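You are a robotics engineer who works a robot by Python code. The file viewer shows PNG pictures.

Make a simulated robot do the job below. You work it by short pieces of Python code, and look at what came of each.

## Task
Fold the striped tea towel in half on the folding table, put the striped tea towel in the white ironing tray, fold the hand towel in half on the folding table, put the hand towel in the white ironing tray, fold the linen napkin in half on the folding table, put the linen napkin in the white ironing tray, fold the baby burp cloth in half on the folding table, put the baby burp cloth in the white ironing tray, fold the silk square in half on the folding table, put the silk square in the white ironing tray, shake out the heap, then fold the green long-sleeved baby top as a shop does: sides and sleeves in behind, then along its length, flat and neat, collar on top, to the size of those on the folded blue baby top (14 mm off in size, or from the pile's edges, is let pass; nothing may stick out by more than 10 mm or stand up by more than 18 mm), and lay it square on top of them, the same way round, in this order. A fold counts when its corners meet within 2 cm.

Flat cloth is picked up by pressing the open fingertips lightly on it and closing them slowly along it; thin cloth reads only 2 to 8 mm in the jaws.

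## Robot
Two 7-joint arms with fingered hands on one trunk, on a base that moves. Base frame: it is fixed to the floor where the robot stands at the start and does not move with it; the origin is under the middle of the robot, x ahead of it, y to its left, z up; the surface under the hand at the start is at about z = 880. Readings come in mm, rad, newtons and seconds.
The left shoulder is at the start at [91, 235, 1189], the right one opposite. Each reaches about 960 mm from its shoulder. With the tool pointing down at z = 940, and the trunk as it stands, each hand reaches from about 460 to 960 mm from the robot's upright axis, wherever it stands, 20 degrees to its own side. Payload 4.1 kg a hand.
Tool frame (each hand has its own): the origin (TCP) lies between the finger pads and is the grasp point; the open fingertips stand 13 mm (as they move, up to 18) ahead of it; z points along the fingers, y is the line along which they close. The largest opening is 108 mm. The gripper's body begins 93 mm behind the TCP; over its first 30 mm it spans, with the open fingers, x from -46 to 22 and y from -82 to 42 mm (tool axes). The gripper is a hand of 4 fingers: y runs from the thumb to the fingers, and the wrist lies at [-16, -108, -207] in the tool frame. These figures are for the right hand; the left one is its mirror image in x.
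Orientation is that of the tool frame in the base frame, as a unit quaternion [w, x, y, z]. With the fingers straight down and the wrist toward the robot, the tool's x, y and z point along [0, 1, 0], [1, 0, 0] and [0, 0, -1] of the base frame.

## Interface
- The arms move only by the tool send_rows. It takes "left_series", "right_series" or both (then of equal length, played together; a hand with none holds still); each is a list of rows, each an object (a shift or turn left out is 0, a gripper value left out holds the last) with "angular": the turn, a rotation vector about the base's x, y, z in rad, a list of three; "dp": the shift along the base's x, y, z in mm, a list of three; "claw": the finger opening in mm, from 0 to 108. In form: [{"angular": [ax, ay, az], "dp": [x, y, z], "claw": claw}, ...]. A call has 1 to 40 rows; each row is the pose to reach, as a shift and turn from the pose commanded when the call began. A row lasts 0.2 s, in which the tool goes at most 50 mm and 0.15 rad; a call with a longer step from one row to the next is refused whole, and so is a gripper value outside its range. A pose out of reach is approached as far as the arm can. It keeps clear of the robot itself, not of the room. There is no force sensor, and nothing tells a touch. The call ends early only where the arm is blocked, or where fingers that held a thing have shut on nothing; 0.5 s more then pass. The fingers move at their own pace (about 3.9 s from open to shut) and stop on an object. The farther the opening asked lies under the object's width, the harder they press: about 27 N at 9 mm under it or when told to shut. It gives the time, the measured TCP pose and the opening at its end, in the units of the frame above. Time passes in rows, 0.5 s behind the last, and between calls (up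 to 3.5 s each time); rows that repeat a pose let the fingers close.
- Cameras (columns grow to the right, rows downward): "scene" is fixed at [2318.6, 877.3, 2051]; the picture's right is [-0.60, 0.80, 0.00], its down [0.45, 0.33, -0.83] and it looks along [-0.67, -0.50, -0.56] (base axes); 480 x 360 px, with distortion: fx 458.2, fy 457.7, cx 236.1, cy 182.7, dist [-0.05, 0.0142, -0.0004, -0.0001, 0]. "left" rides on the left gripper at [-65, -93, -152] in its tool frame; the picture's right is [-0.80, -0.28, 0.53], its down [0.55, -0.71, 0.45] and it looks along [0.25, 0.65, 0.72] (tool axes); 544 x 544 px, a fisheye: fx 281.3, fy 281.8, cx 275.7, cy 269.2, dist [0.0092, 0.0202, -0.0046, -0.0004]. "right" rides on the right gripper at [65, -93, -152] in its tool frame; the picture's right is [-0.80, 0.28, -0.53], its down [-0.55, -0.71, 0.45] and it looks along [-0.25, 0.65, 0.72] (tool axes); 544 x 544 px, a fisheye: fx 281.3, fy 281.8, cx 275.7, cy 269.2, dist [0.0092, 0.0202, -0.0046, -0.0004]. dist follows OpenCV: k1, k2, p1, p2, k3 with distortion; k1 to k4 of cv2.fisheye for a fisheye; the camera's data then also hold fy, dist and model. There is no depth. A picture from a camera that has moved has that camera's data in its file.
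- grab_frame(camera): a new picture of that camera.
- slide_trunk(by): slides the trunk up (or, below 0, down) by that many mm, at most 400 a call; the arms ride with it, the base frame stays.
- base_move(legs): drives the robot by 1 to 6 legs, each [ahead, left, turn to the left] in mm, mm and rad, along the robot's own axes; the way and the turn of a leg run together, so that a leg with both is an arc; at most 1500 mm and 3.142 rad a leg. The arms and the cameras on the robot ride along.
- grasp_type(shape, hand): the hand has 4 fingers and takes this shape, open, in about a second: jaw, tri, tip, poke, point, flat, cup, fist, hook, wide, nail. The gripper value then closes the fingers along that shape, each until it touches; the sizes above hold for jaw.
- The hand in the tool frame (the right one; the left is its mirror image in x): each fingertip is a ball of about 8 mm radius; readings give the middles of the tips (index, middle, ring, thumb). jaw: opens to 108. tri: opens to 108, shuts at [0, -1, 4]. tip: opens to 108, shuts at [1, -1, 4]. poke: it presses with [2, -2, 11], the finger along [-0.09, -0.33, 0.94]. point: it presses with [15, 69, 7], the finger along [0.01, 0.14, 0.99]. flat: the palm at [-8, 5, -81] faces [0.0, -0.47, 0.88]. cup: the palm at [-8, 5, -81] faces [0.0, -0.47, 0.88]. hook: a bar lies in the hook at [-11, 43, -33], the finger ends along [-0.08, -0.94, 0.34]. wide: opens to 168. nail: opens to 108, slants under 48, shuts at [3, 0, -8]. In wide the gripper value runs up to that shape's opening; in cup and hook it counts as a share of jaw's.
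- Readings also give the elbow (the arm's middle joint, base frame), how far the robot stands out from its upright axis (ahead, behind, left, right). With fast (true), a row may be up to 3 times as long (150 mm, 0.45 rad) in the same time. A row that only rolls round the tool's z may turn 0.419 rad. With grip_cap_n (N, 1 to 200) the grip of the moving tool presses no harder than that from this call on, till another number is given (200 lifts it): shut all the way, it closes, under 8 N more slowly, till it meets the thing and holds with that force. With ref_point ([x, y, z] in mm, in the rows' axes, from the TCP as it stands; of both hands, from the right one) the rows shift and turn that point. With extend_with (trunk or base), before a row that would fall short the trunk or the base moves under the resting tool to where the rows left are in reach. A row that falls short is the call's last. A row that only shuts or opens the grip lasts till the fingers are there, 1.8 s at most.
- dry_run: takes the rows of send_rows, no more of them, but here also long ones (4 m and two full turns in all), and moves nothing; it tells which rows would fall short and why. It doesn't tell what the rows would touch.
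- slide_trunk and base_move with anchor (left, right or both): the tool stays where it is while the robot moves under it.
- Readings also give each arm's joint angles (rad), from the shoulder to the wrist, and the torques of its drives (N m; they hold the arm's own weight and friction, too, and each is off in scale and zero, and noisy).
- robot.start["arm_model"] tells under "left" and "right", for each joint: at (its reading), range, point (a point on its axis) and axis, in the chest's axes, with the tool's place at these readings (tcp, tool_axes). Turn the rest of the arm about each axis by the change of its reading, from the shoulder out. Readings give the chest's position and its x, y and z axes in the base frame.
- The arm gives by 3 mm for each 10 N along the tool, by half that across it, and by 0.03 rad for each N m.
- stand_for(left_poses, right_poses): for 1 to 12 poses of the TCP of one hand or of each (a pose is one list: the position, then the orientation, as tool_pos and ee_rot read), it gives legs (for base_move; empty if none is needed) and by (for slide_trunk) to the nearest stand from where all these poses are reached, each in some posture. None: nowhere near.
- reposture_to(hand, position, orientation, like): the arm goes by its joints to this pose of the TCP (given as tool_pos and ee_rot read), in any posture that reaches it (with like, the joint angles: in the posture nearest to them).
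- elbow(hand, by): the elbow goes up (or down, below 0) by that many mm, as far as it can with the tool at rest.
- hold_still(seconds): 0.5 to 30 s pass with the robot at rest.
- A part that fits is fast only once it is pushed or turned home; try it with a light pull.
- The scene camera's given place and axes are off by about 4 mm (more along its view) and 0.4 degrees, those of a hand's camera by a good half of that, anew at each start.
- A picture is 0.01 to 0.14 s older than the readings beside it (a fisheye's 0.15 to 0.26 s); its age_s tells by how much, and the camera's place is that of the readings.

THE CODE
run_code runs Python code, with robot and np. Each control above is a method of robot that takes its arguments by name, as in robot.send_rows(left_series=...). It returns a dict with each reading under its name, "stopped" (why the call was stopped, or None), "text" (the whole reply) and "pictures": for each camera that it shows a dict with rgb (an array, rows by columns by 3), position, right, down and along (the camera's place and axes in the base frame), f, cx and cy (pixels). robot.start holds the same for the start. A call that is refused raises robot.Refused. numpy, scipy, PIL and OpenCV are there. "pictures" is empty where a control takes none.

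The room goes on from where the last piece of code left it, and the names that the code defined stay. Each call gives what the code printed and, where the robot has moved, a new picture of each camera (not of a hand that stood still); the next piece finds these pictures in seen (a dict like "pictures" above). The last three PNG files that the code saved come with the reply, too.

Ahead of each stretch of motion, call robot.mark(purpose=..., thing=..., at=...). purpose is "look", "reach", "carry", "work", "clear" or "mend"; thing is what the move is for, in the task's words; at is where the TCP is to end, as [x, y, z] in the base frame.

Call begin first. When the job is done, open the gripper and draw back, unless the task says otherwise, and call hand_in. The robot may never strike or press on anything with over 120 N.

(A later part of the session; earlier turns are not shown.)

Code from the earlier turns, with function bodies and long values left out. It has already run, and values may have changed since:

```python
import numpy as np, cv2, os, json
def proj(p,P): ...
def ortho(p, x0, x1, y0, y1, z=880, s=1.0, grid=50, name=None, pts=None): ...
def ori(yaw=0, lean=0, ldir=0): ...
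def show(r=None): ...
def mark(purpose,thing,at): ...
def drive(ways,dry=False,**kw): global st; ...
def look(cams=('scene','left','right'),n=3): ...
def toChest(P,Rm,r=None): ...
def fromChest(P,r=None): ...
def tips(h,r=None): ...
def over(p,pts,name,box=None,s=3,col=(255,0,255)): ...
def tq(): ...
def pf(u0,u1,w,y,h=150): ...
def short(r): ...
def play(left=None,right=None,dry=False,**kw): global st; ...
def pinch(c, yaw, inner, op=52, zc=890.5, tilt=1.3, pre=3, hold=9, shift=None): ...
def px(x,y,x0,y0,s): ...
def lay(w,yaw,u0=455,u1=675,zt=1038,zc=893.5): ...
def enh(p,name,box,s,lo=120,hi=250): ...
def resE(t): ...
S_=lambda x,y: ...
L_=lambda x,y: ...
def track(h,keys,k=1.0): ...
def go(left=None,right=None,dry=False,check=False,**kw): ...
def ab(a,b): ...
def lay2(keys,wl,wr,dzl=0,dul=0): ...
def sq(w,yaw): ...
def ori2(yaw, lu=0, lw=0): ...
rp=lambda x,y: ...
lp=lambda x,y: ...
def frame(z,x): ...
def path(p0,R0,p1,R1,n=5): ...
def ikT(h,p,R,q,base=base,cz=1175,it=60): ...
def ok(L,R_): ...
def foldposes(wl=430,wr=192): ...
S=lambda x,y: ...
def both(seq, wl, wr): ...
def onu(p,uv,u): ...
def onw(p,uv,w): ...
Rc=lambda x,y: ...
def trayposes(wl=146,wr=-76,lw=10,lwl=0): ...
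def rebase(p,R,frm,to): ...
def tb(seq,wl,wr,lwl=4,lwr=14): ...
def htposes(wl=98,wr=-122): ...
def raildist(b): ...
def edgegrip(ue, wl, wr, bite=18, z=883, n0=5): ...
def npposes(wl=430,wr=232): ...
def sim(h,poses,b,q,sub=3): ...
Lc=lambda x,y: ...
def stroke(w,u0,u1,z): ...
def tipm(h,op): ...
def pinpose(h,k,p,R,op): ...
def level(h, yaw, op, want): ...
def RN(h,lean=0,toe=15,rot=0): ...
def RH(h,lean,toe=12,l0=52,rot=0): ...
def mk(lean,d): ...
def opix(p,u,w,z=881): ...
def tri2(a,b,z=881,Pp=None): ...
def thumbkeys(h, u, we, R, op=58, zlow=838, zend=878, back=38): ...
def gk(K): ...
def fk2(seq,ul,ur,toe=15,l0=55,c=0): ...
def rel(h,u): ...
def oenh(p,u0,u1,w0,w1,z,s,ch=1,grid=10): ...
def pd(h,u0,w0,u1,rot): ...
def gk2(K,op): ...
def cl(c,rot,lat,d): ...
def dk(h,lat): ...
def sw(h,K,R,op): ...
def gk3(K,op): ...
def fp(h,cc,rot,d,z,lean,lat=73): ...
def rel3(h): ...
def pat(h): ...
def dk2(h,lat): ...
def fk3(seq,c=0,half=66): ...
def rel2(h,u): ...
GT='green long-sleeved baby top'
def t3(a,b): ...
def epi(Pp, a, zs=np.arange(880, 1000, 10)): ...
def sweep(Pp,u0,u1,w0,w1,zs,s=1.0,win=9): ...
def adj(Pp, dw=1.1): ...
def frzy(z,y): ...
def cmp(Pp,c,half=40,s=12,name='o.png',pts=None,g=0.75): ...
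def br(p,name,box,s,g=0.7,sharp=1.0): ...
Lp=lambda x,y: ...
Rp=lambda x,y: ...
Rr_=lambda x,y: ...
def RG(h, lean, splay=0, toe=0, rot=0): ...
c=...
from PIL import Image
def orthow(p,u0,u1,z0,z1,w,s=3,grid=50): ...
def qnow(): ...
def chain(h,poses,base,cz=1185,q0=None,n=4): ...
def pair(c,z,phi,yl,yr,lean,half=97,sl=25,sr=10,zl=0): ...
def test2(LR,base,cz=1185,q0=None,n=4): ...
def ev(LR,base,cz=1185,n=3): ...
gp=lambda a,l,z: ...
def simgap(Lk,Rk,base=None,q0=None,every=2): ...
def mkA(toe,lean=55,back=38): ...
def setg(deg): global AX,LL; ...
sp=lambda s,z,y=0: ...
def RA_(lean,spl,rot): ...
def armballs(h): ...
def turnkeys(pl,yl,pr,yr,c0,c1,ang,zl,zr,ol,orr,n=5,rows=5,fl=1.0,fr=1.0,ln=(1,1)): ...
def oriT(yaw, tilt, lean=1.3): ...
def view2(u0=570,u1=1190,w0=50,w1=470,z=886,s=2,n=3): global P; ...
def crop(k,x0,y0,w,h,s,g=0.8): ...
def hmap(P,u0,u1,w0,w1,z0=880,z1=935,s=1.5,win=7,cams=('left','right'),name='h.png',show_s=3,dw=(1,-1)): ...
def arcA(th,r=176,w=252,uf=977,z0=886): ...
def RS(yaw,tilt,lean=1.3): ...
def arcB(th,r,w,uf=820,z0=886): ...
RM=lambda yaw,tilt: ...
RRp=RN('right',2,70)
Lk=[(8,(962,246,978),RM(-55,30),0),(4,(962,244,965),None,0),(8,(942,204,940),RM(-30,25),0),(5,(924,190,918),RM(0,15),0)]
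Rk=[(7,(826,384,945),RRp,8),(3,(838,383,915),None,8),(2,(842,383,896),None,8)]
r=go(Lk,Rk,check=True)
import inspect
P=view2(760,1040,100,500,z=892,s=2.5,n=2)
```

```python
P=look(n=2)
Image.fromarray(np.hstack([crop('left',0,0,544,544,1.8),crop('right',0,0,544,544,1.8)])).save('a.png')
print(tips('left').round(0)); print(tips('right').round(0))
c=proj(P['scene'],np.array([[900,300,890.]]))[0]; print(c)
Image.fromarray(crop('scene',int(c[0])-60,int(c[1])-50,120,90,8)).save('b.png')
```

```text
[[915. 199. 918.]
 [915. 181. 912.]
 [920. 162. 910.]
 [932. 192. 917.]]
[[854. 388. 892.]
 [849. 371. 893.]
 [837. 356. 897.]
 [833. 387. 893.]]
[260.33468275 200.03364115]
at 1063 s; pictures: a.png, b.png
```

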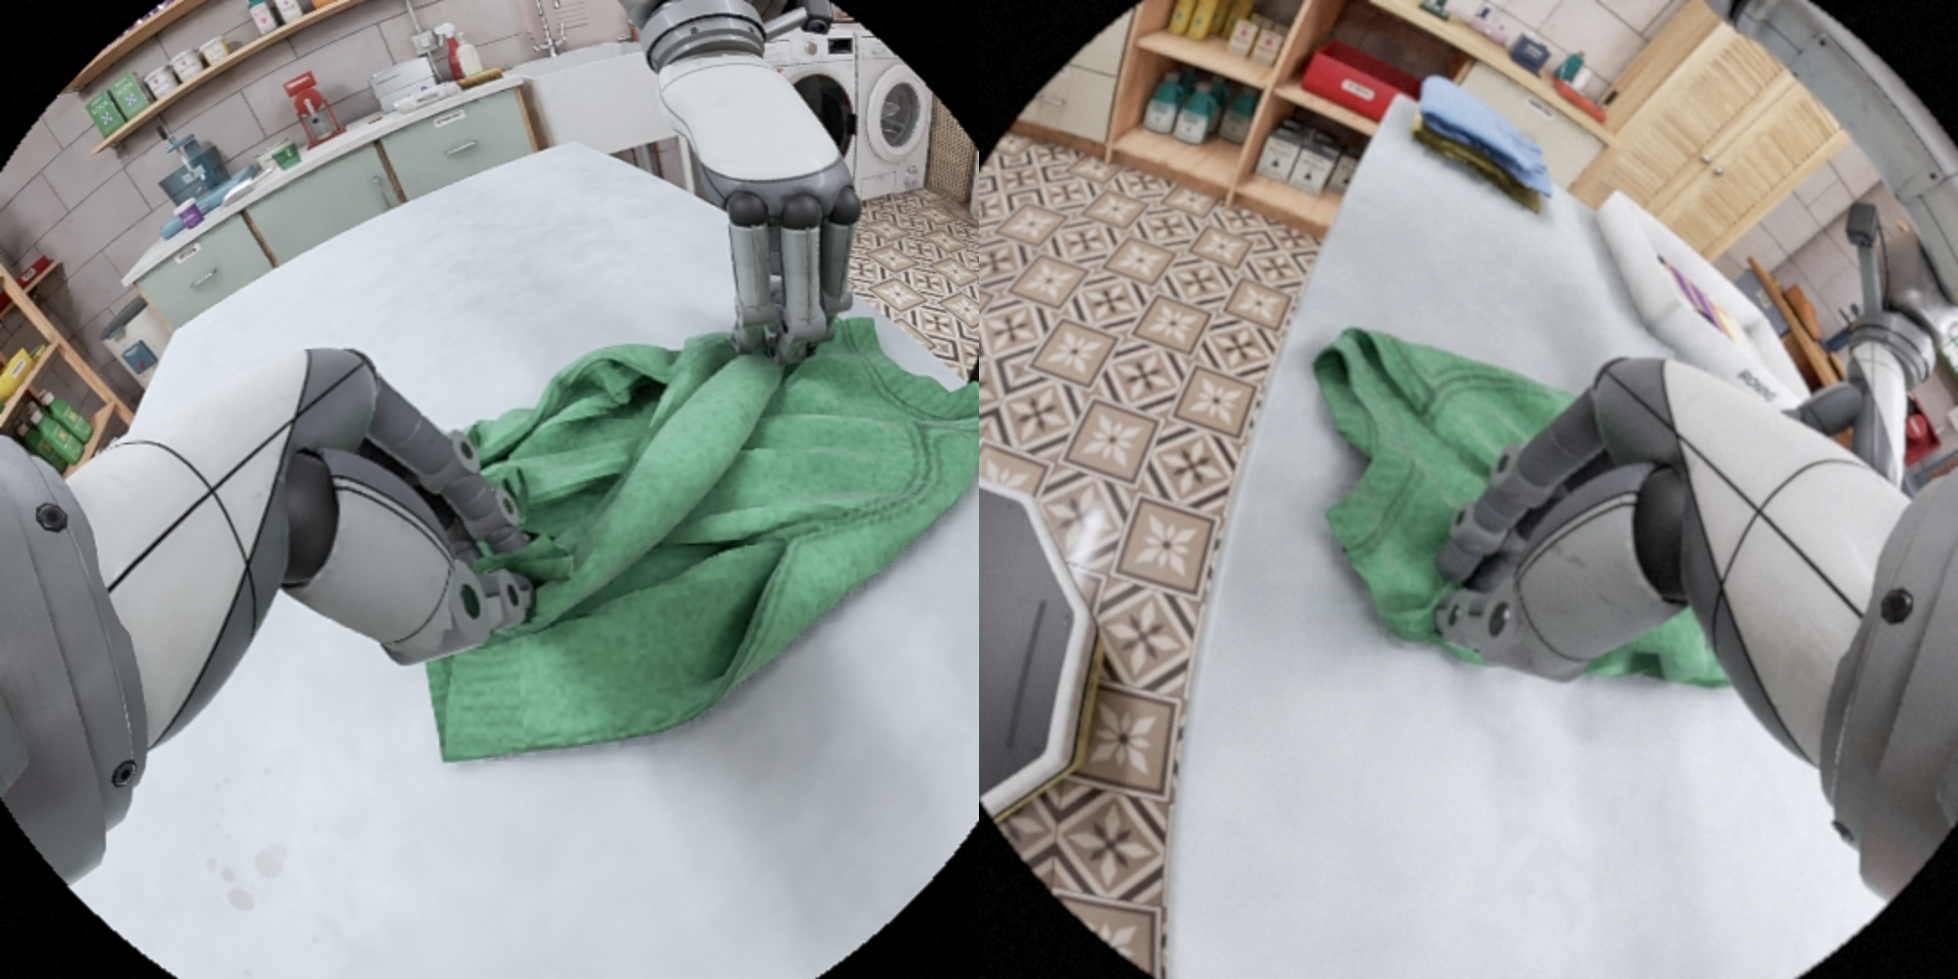

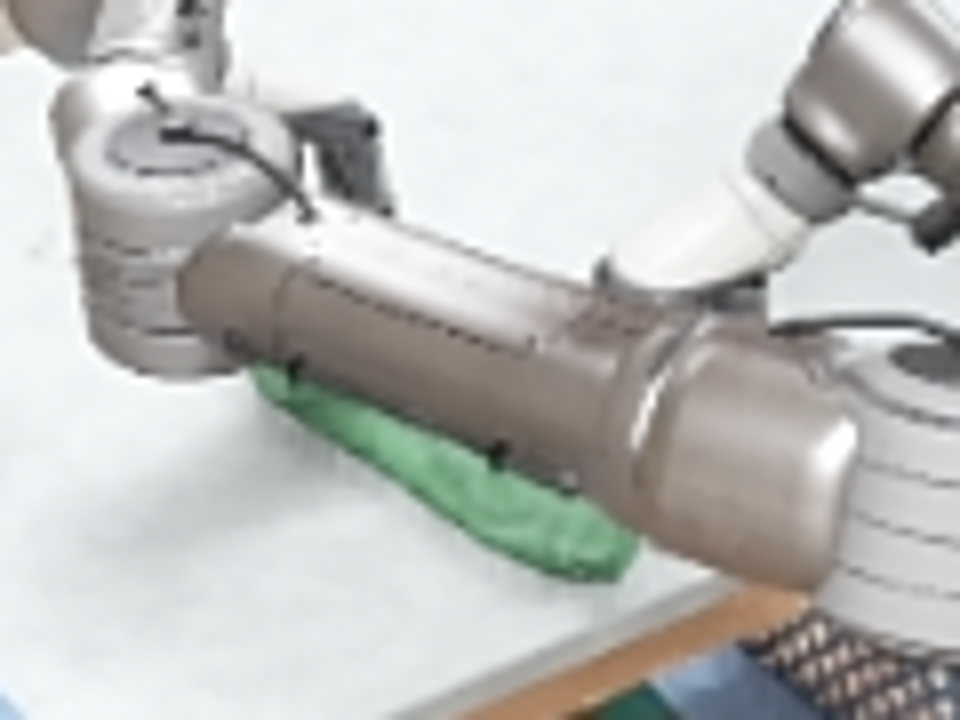

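```python
Lk=[(2,(922,194,909),None,None),(5,(917,195,908),None,44),(3,(918,194,945),None,44),(7,(1040,300,1025),RN('left',3,60),8)]
Rk=[(7,None,None,None),(3,(838,383,935),None,8),(7,(750,300,1025),RN('right',3,60),8)]
print(ok(Lk,Rk),simgap(Lk,Rk))
mark('clear','green baby top',(1040,300,1025))
r=go(Lk,Rk,check=True)
if r:
    view2(760,1040,100,500,z=892,s=2.5,n=3)
    Hh,Q=hmap(P,780,1020,120,480)
    Image.fromarray(np.hstack([crop('left',0,0,544,544,1.8),crop('right',0,0,544,544,1.8)])).save('a.png')
```

```text
OK ('err', 0, 'mg', np.float64(0.24), 'min gap', 118, 'lowest elbow', 1147)
t 1068.4 stopped None base [837.3 890.7 -89.9] chest z 1189.9
  left [1040.7  299.8 1025.5] off cmd [ 0.7 -0.2  0.5] rot 0.007 open 9.6 q [ 1.44  1.38 -1.39  2.14  1.71 -0.7  -0.  ]
  right [ 750.3  300.2 1025.1] off cmd [0.3 0.2 0.1] rot 0.008 open 8.6 q [ 1.65  1.15 -1.63  2.17  1.4  -0.59  0.44]
at 1068 s; pictures: scene, right, left, o.png, h.png, a.png
```

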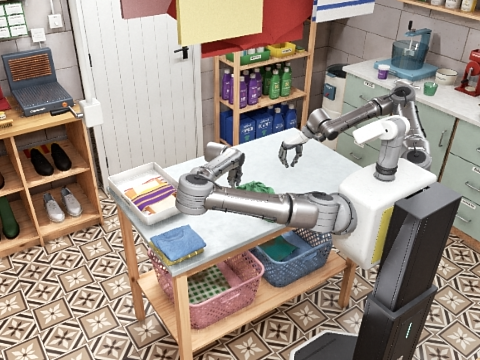

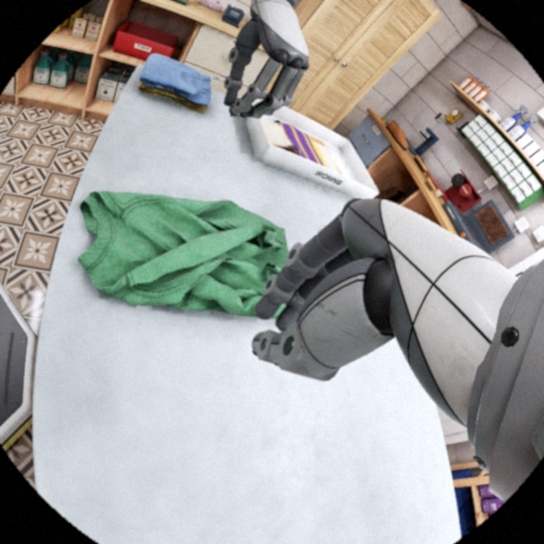

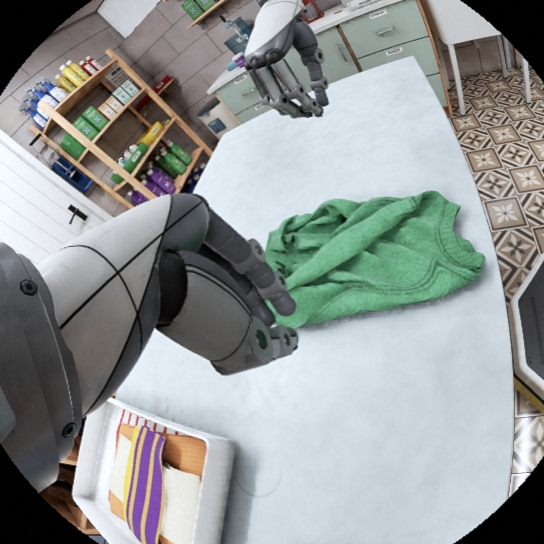

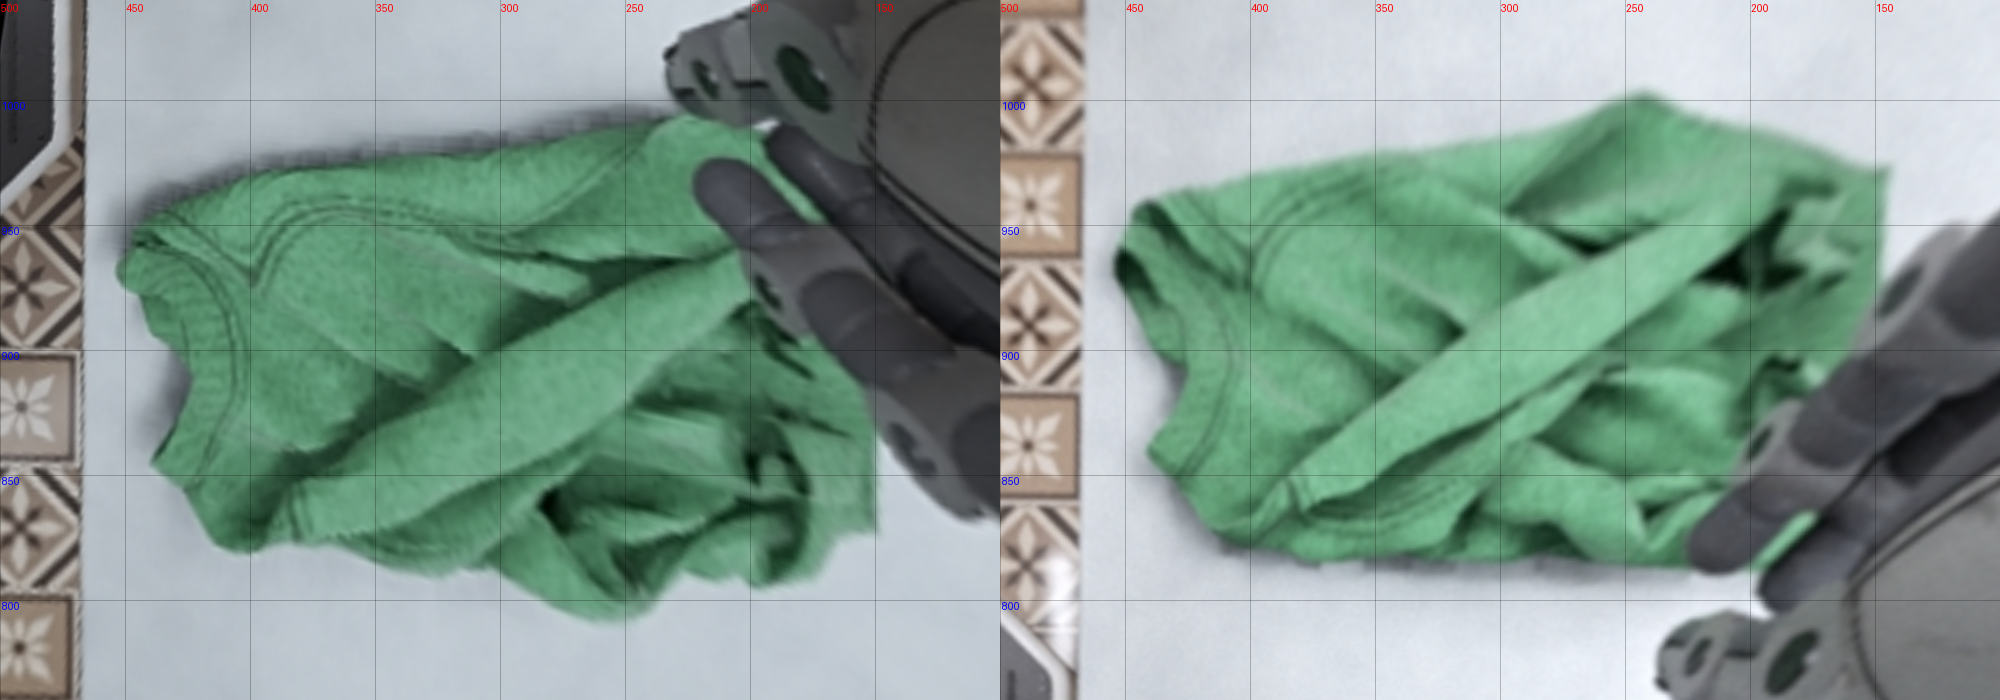

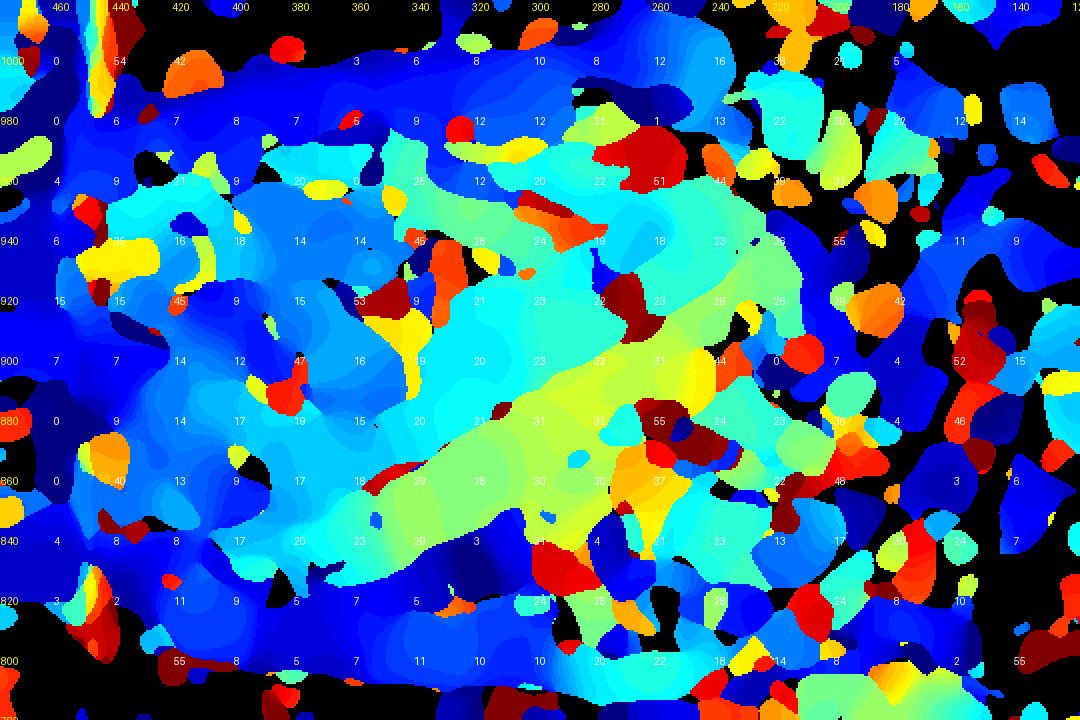

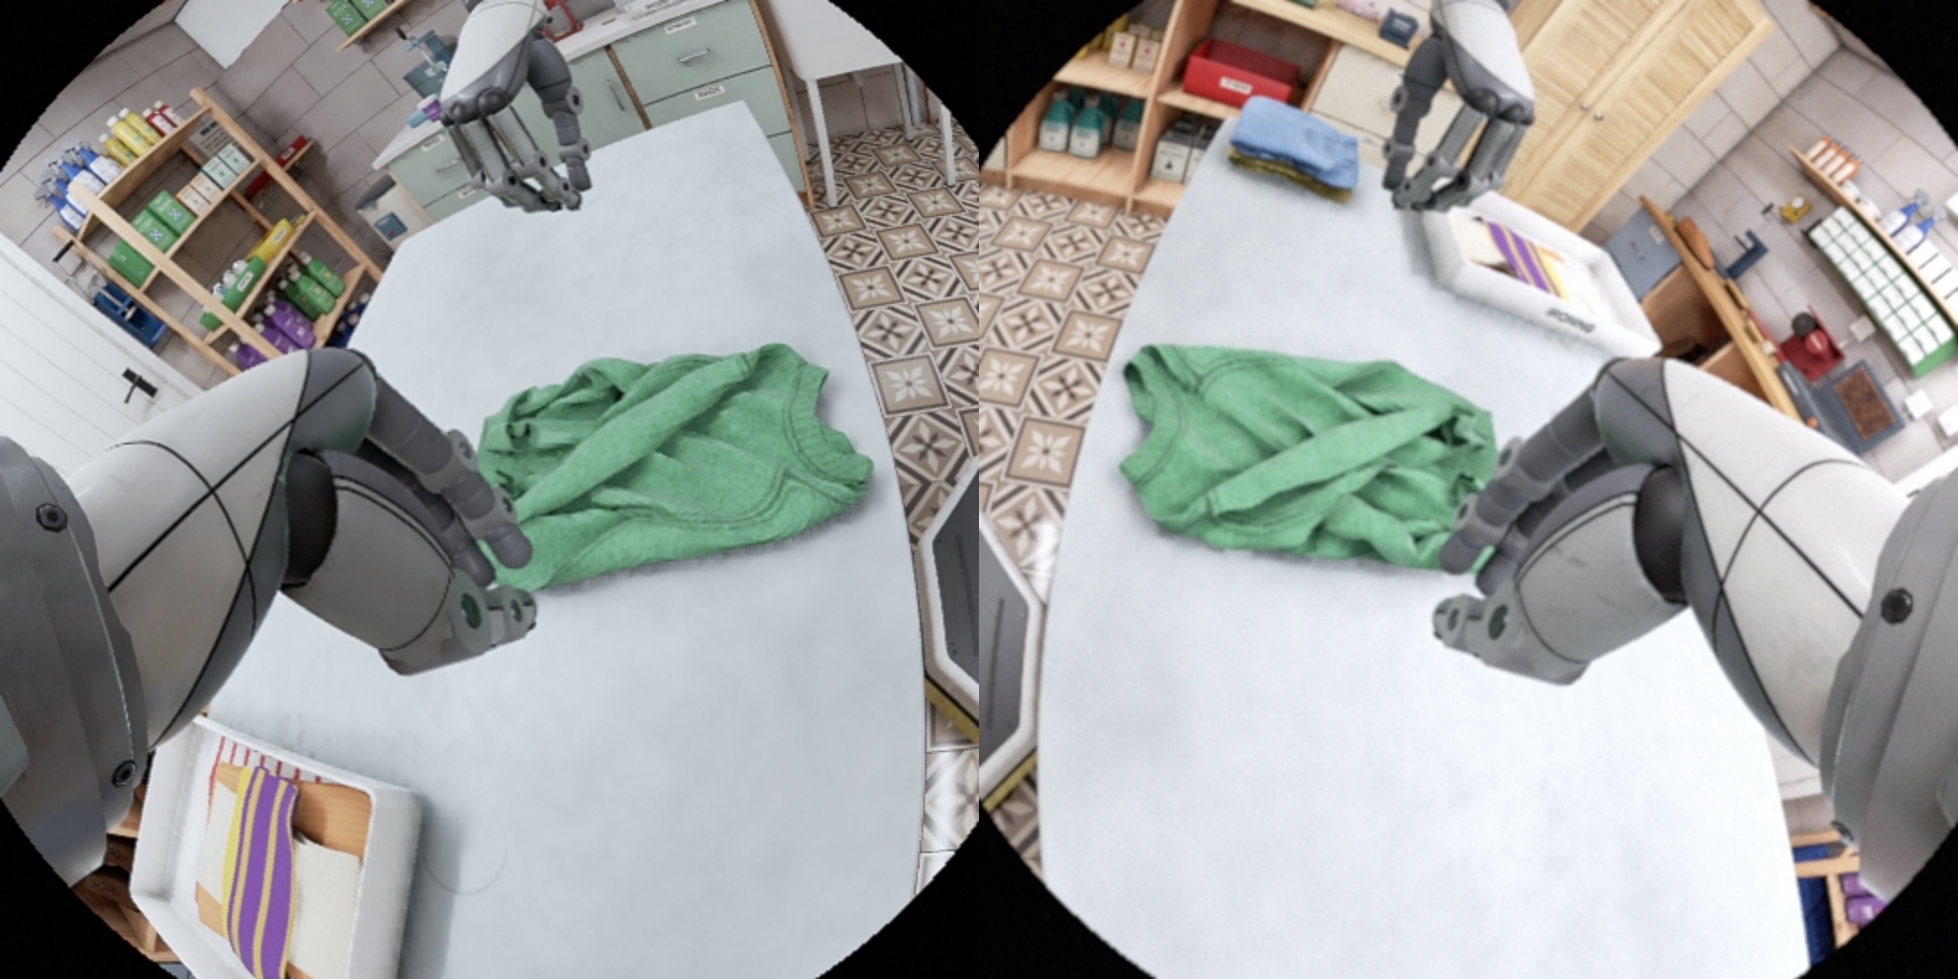

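```python
P=look(n=5); PS1=P
Image.fromarray(crop('left',250,175,250,165,7,g=0.9)).save('a.png')
Image.fromarray(crop('right',65,175,250,165,7,g=0.9)).save('b.png')
for k in('left','right'): print(k,{a:np.round(P[k][a],2) for a in P[k] if a in('position','pos','C','p')}, P[k].keys())
```

```text
left {'position': array([1095.74,  405.23, 1172.8 ])} dict_keys(['position', 'right', 'down', 'along', 'f', 'cx', 'cy', 'fy', 'dist', 'model', 'age_s', 'rgb'])
right {'position': array([ 695.15,  405.53, 1172.7 ])} dict_keys(['position', 'right', 'down', 'along', 'f', 'cx', 'cy', 'fy', 'dist', 'model', 'age_s', 'rgb'])
at 1068 s; pictures: a.png, b.png
```

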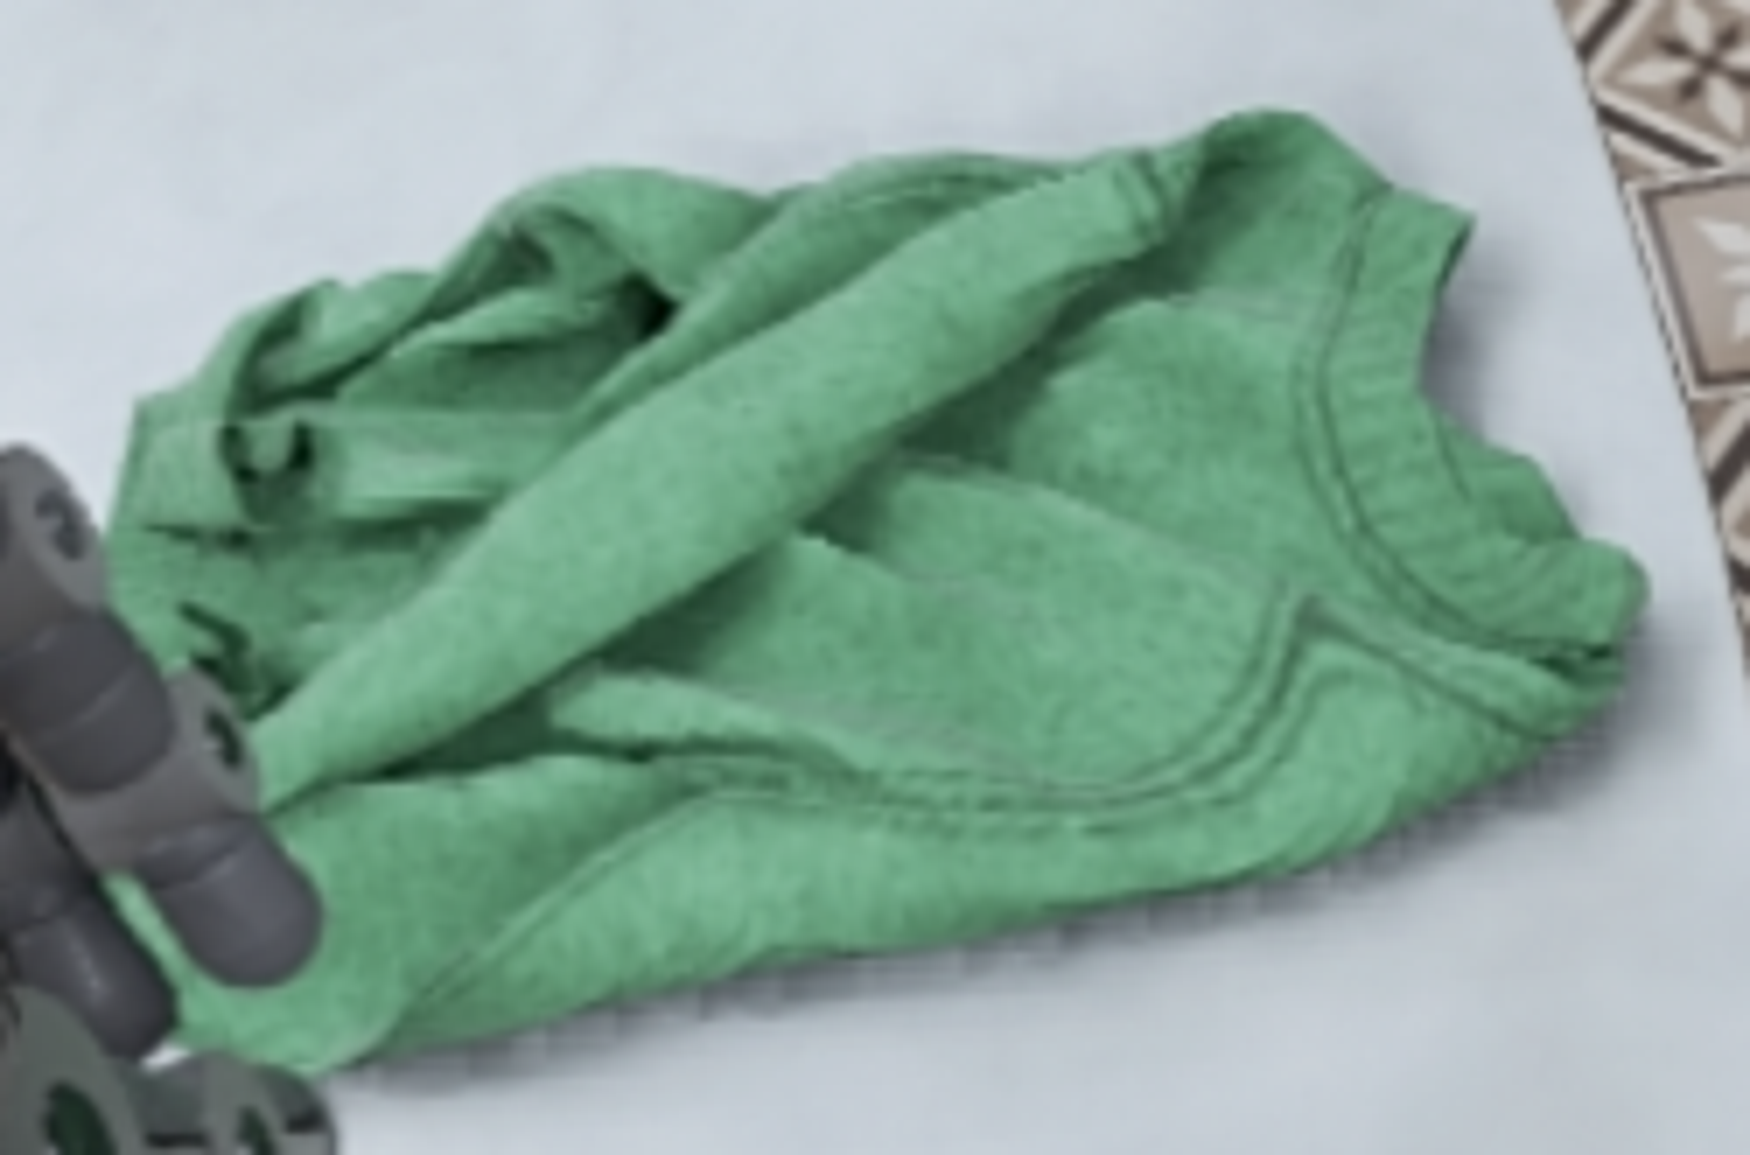

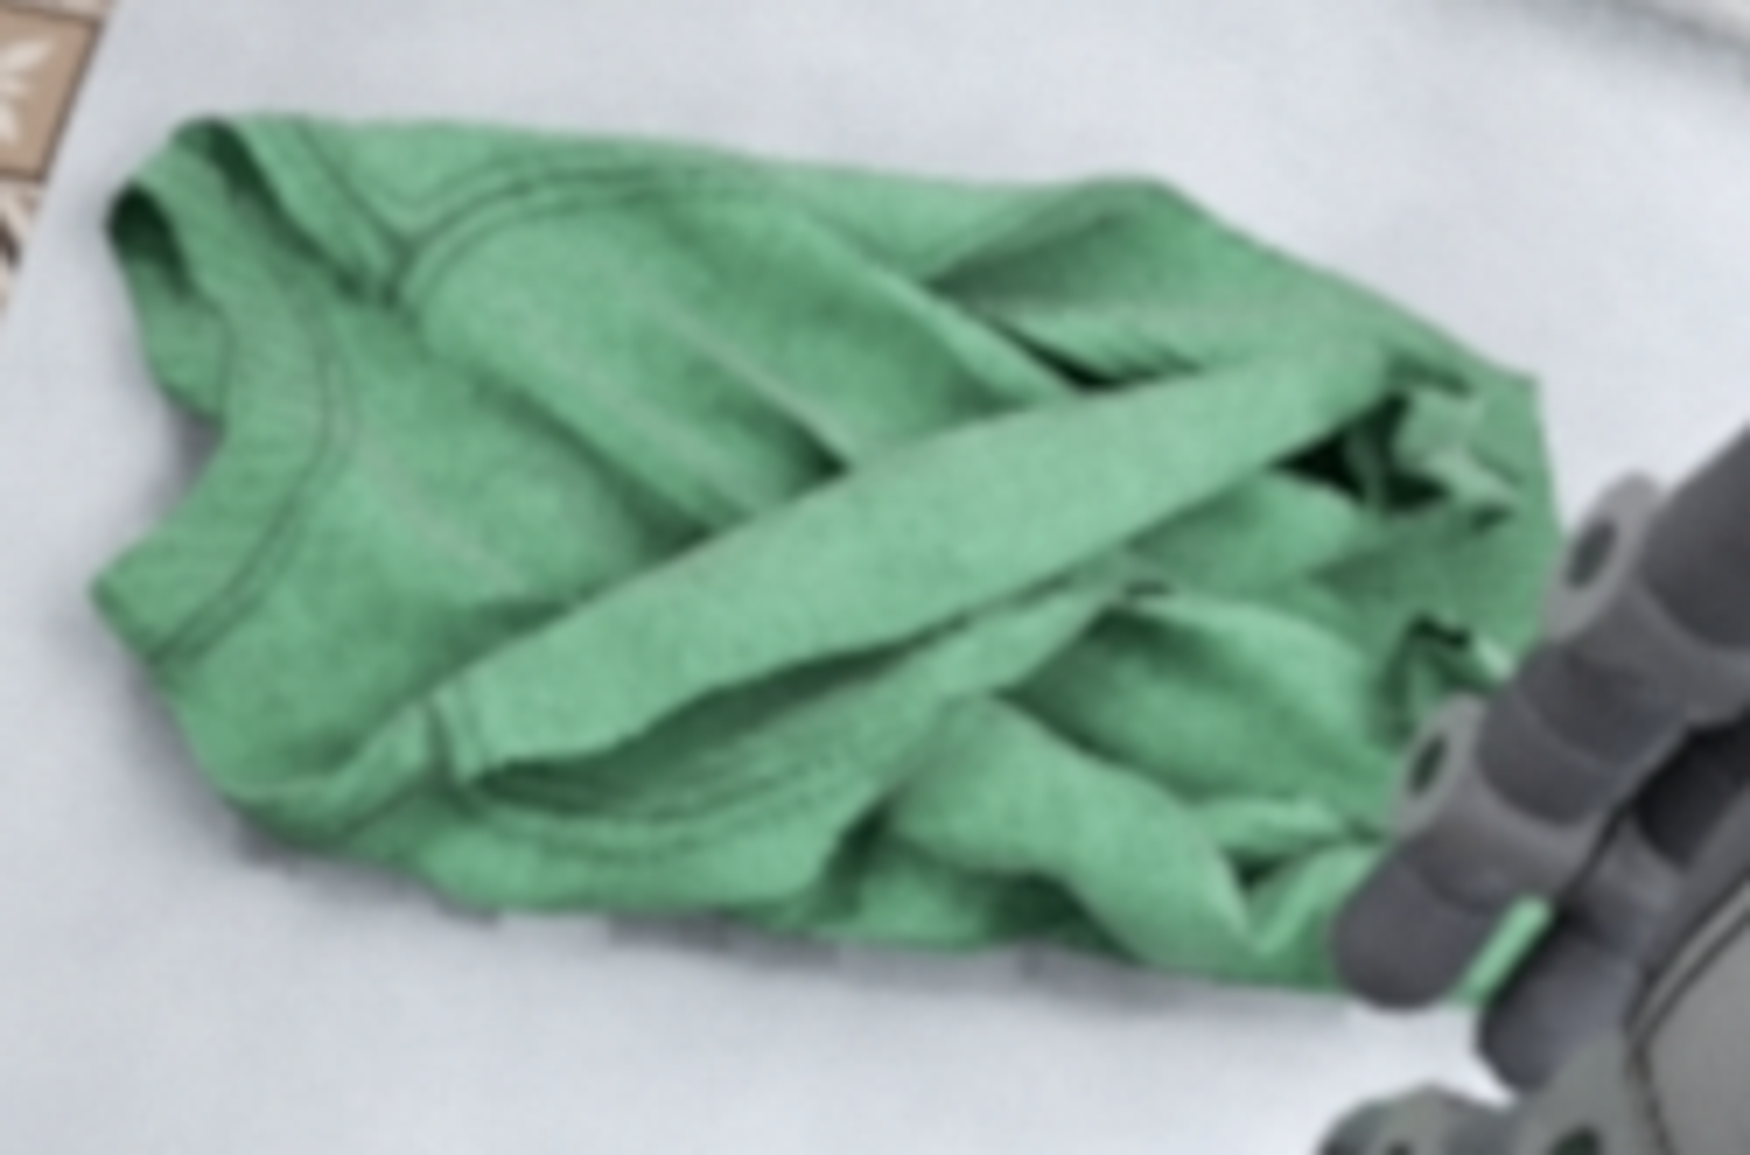

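```python
ims=[]
for z in (890,900,910):
    ims.append(np.hstack([ortho(P[k],780,1020,130,350,z,2.6,grid=20) for k in('left','right')]))
def gam(a,g=0.85): return ((np.clip(a,0,255)/255.)**g*255).astype(np.uint8)
Image.fromarray(gam(np.hstack([ortho(P[k],780,1020,130,350,903,4.4,grid=20) for k in('left','right')]))).save('a.png')
Image.fromarray(gam(np.hstack([ortho(P[k],780,1020,130,350,886,4.4,grid=20) for k in('left','right')]))).save('b.png')
```

```text
at 1068 s; pictures: a.png, b.png
```

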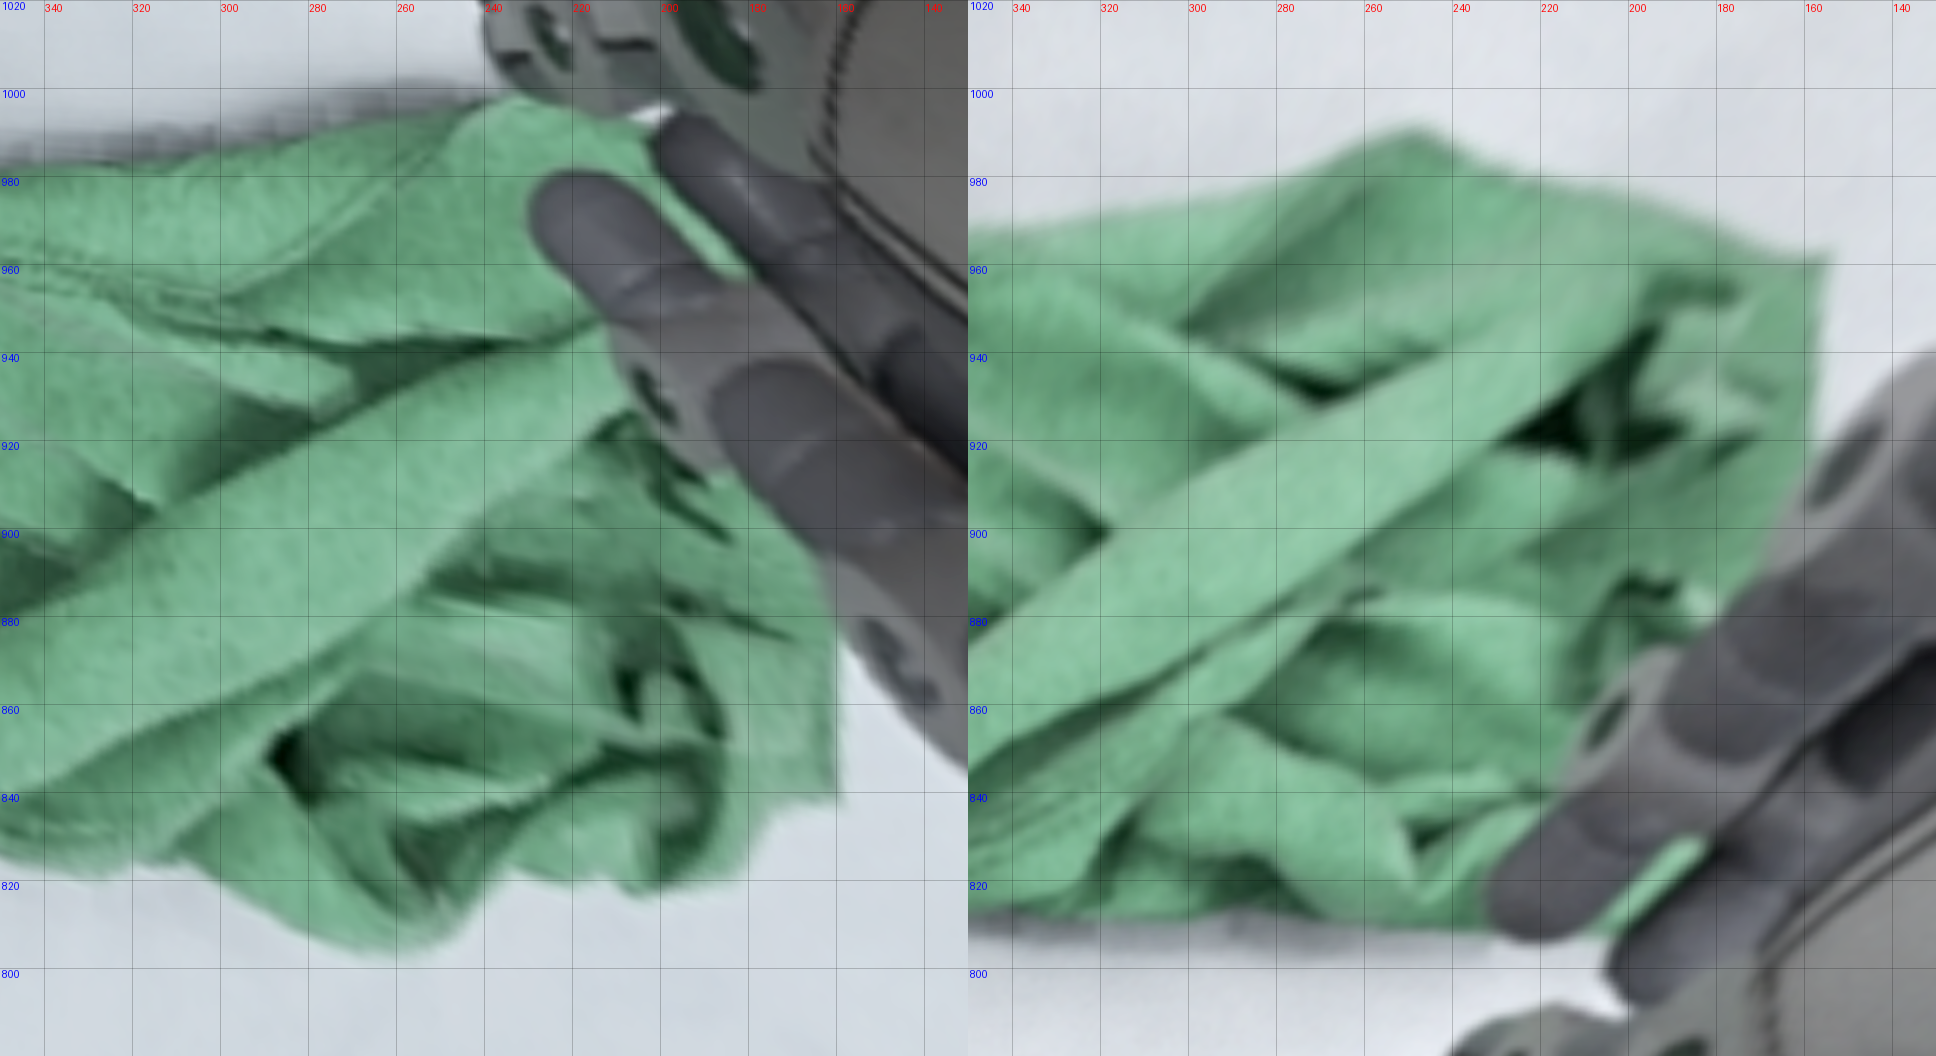

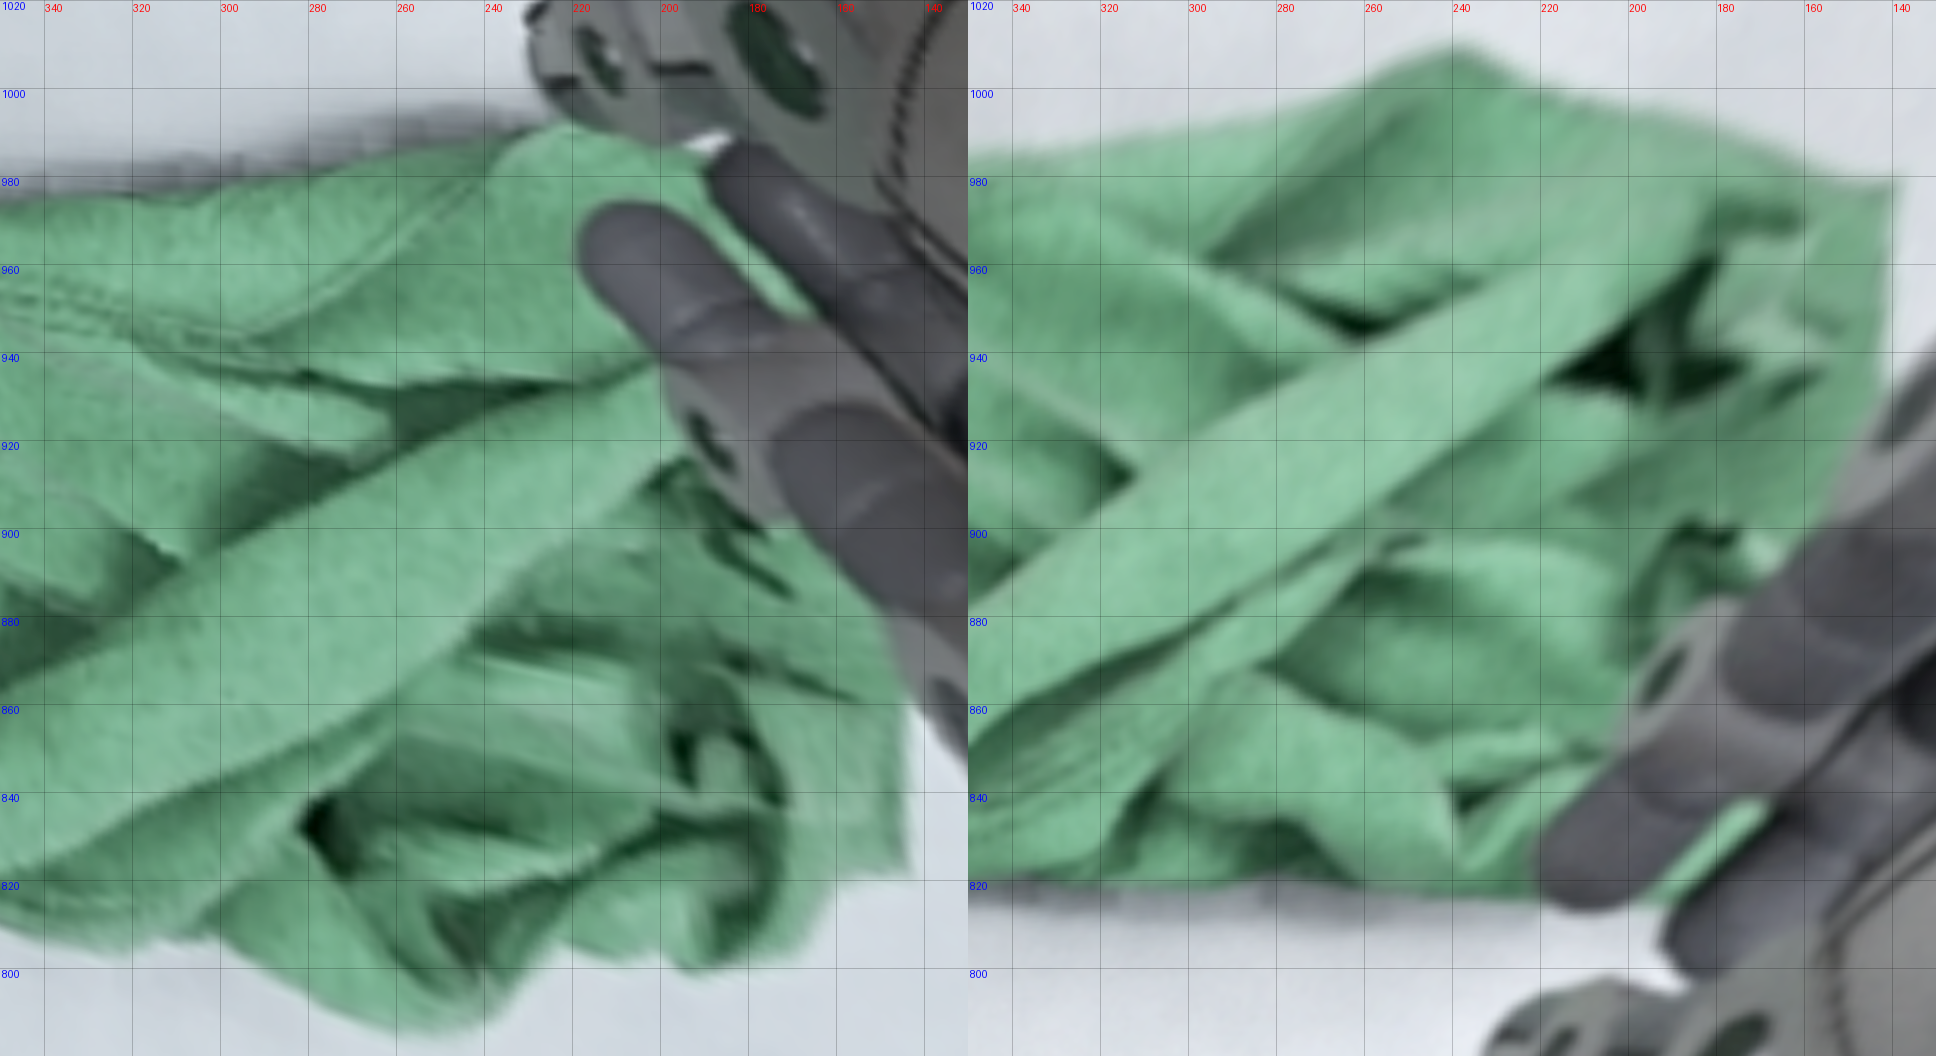

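```python
Lk=[(6,(1010,160,975),RN('left',3,60),8)]
Rk=[(6,(790,160,975),RN('right',3,60),8)]
print(ok(Lk,Rk),simgap(Lk,Rk))
mark('reach','green baby top',(790,160,975))
r=go(Lk,Rk,check=True)
if r:
    P=look(n=5); PS2=P
    Image.fromarray(gam(np.hstack([ortho(P[k],780,1020,120,340,895,4.4,grid=20) for k in('left','right')]))).save('o.png')
    Hh,Q=hmap(P,780,1020,120,480)
    Image.fromarray(np.hstack([crop('left',240,140,300,300,3.2),crop('right',4,140,300,300,3.2)])).save('a.png')
```

```text
OK ('err', 0, 'mg', np.float64(0.41), 'min gap', 133, 'lowest elbow', 1228)
t 1070.1 stopped None base [837.3 890.7 -89.9] chest z 1190.3
  left [1010.8  160.7  975. ] off cmd [0.8 0.7 0. ] rot 0.011 open 9.6 q [ 1.41  1.03 -1.37  1.6   1.84 -0.76 -0.29]
  right [790.6 161.  974.9] off cmd [ 0.6  1.  -0.1] rot 0.008 open 8.6 q [ 1.58  0.82 -1.58  1.59  1.73 -0.61  0.  ]
at 1070 s; pictures: scene, right, left, o.png, h.png, a.png
```

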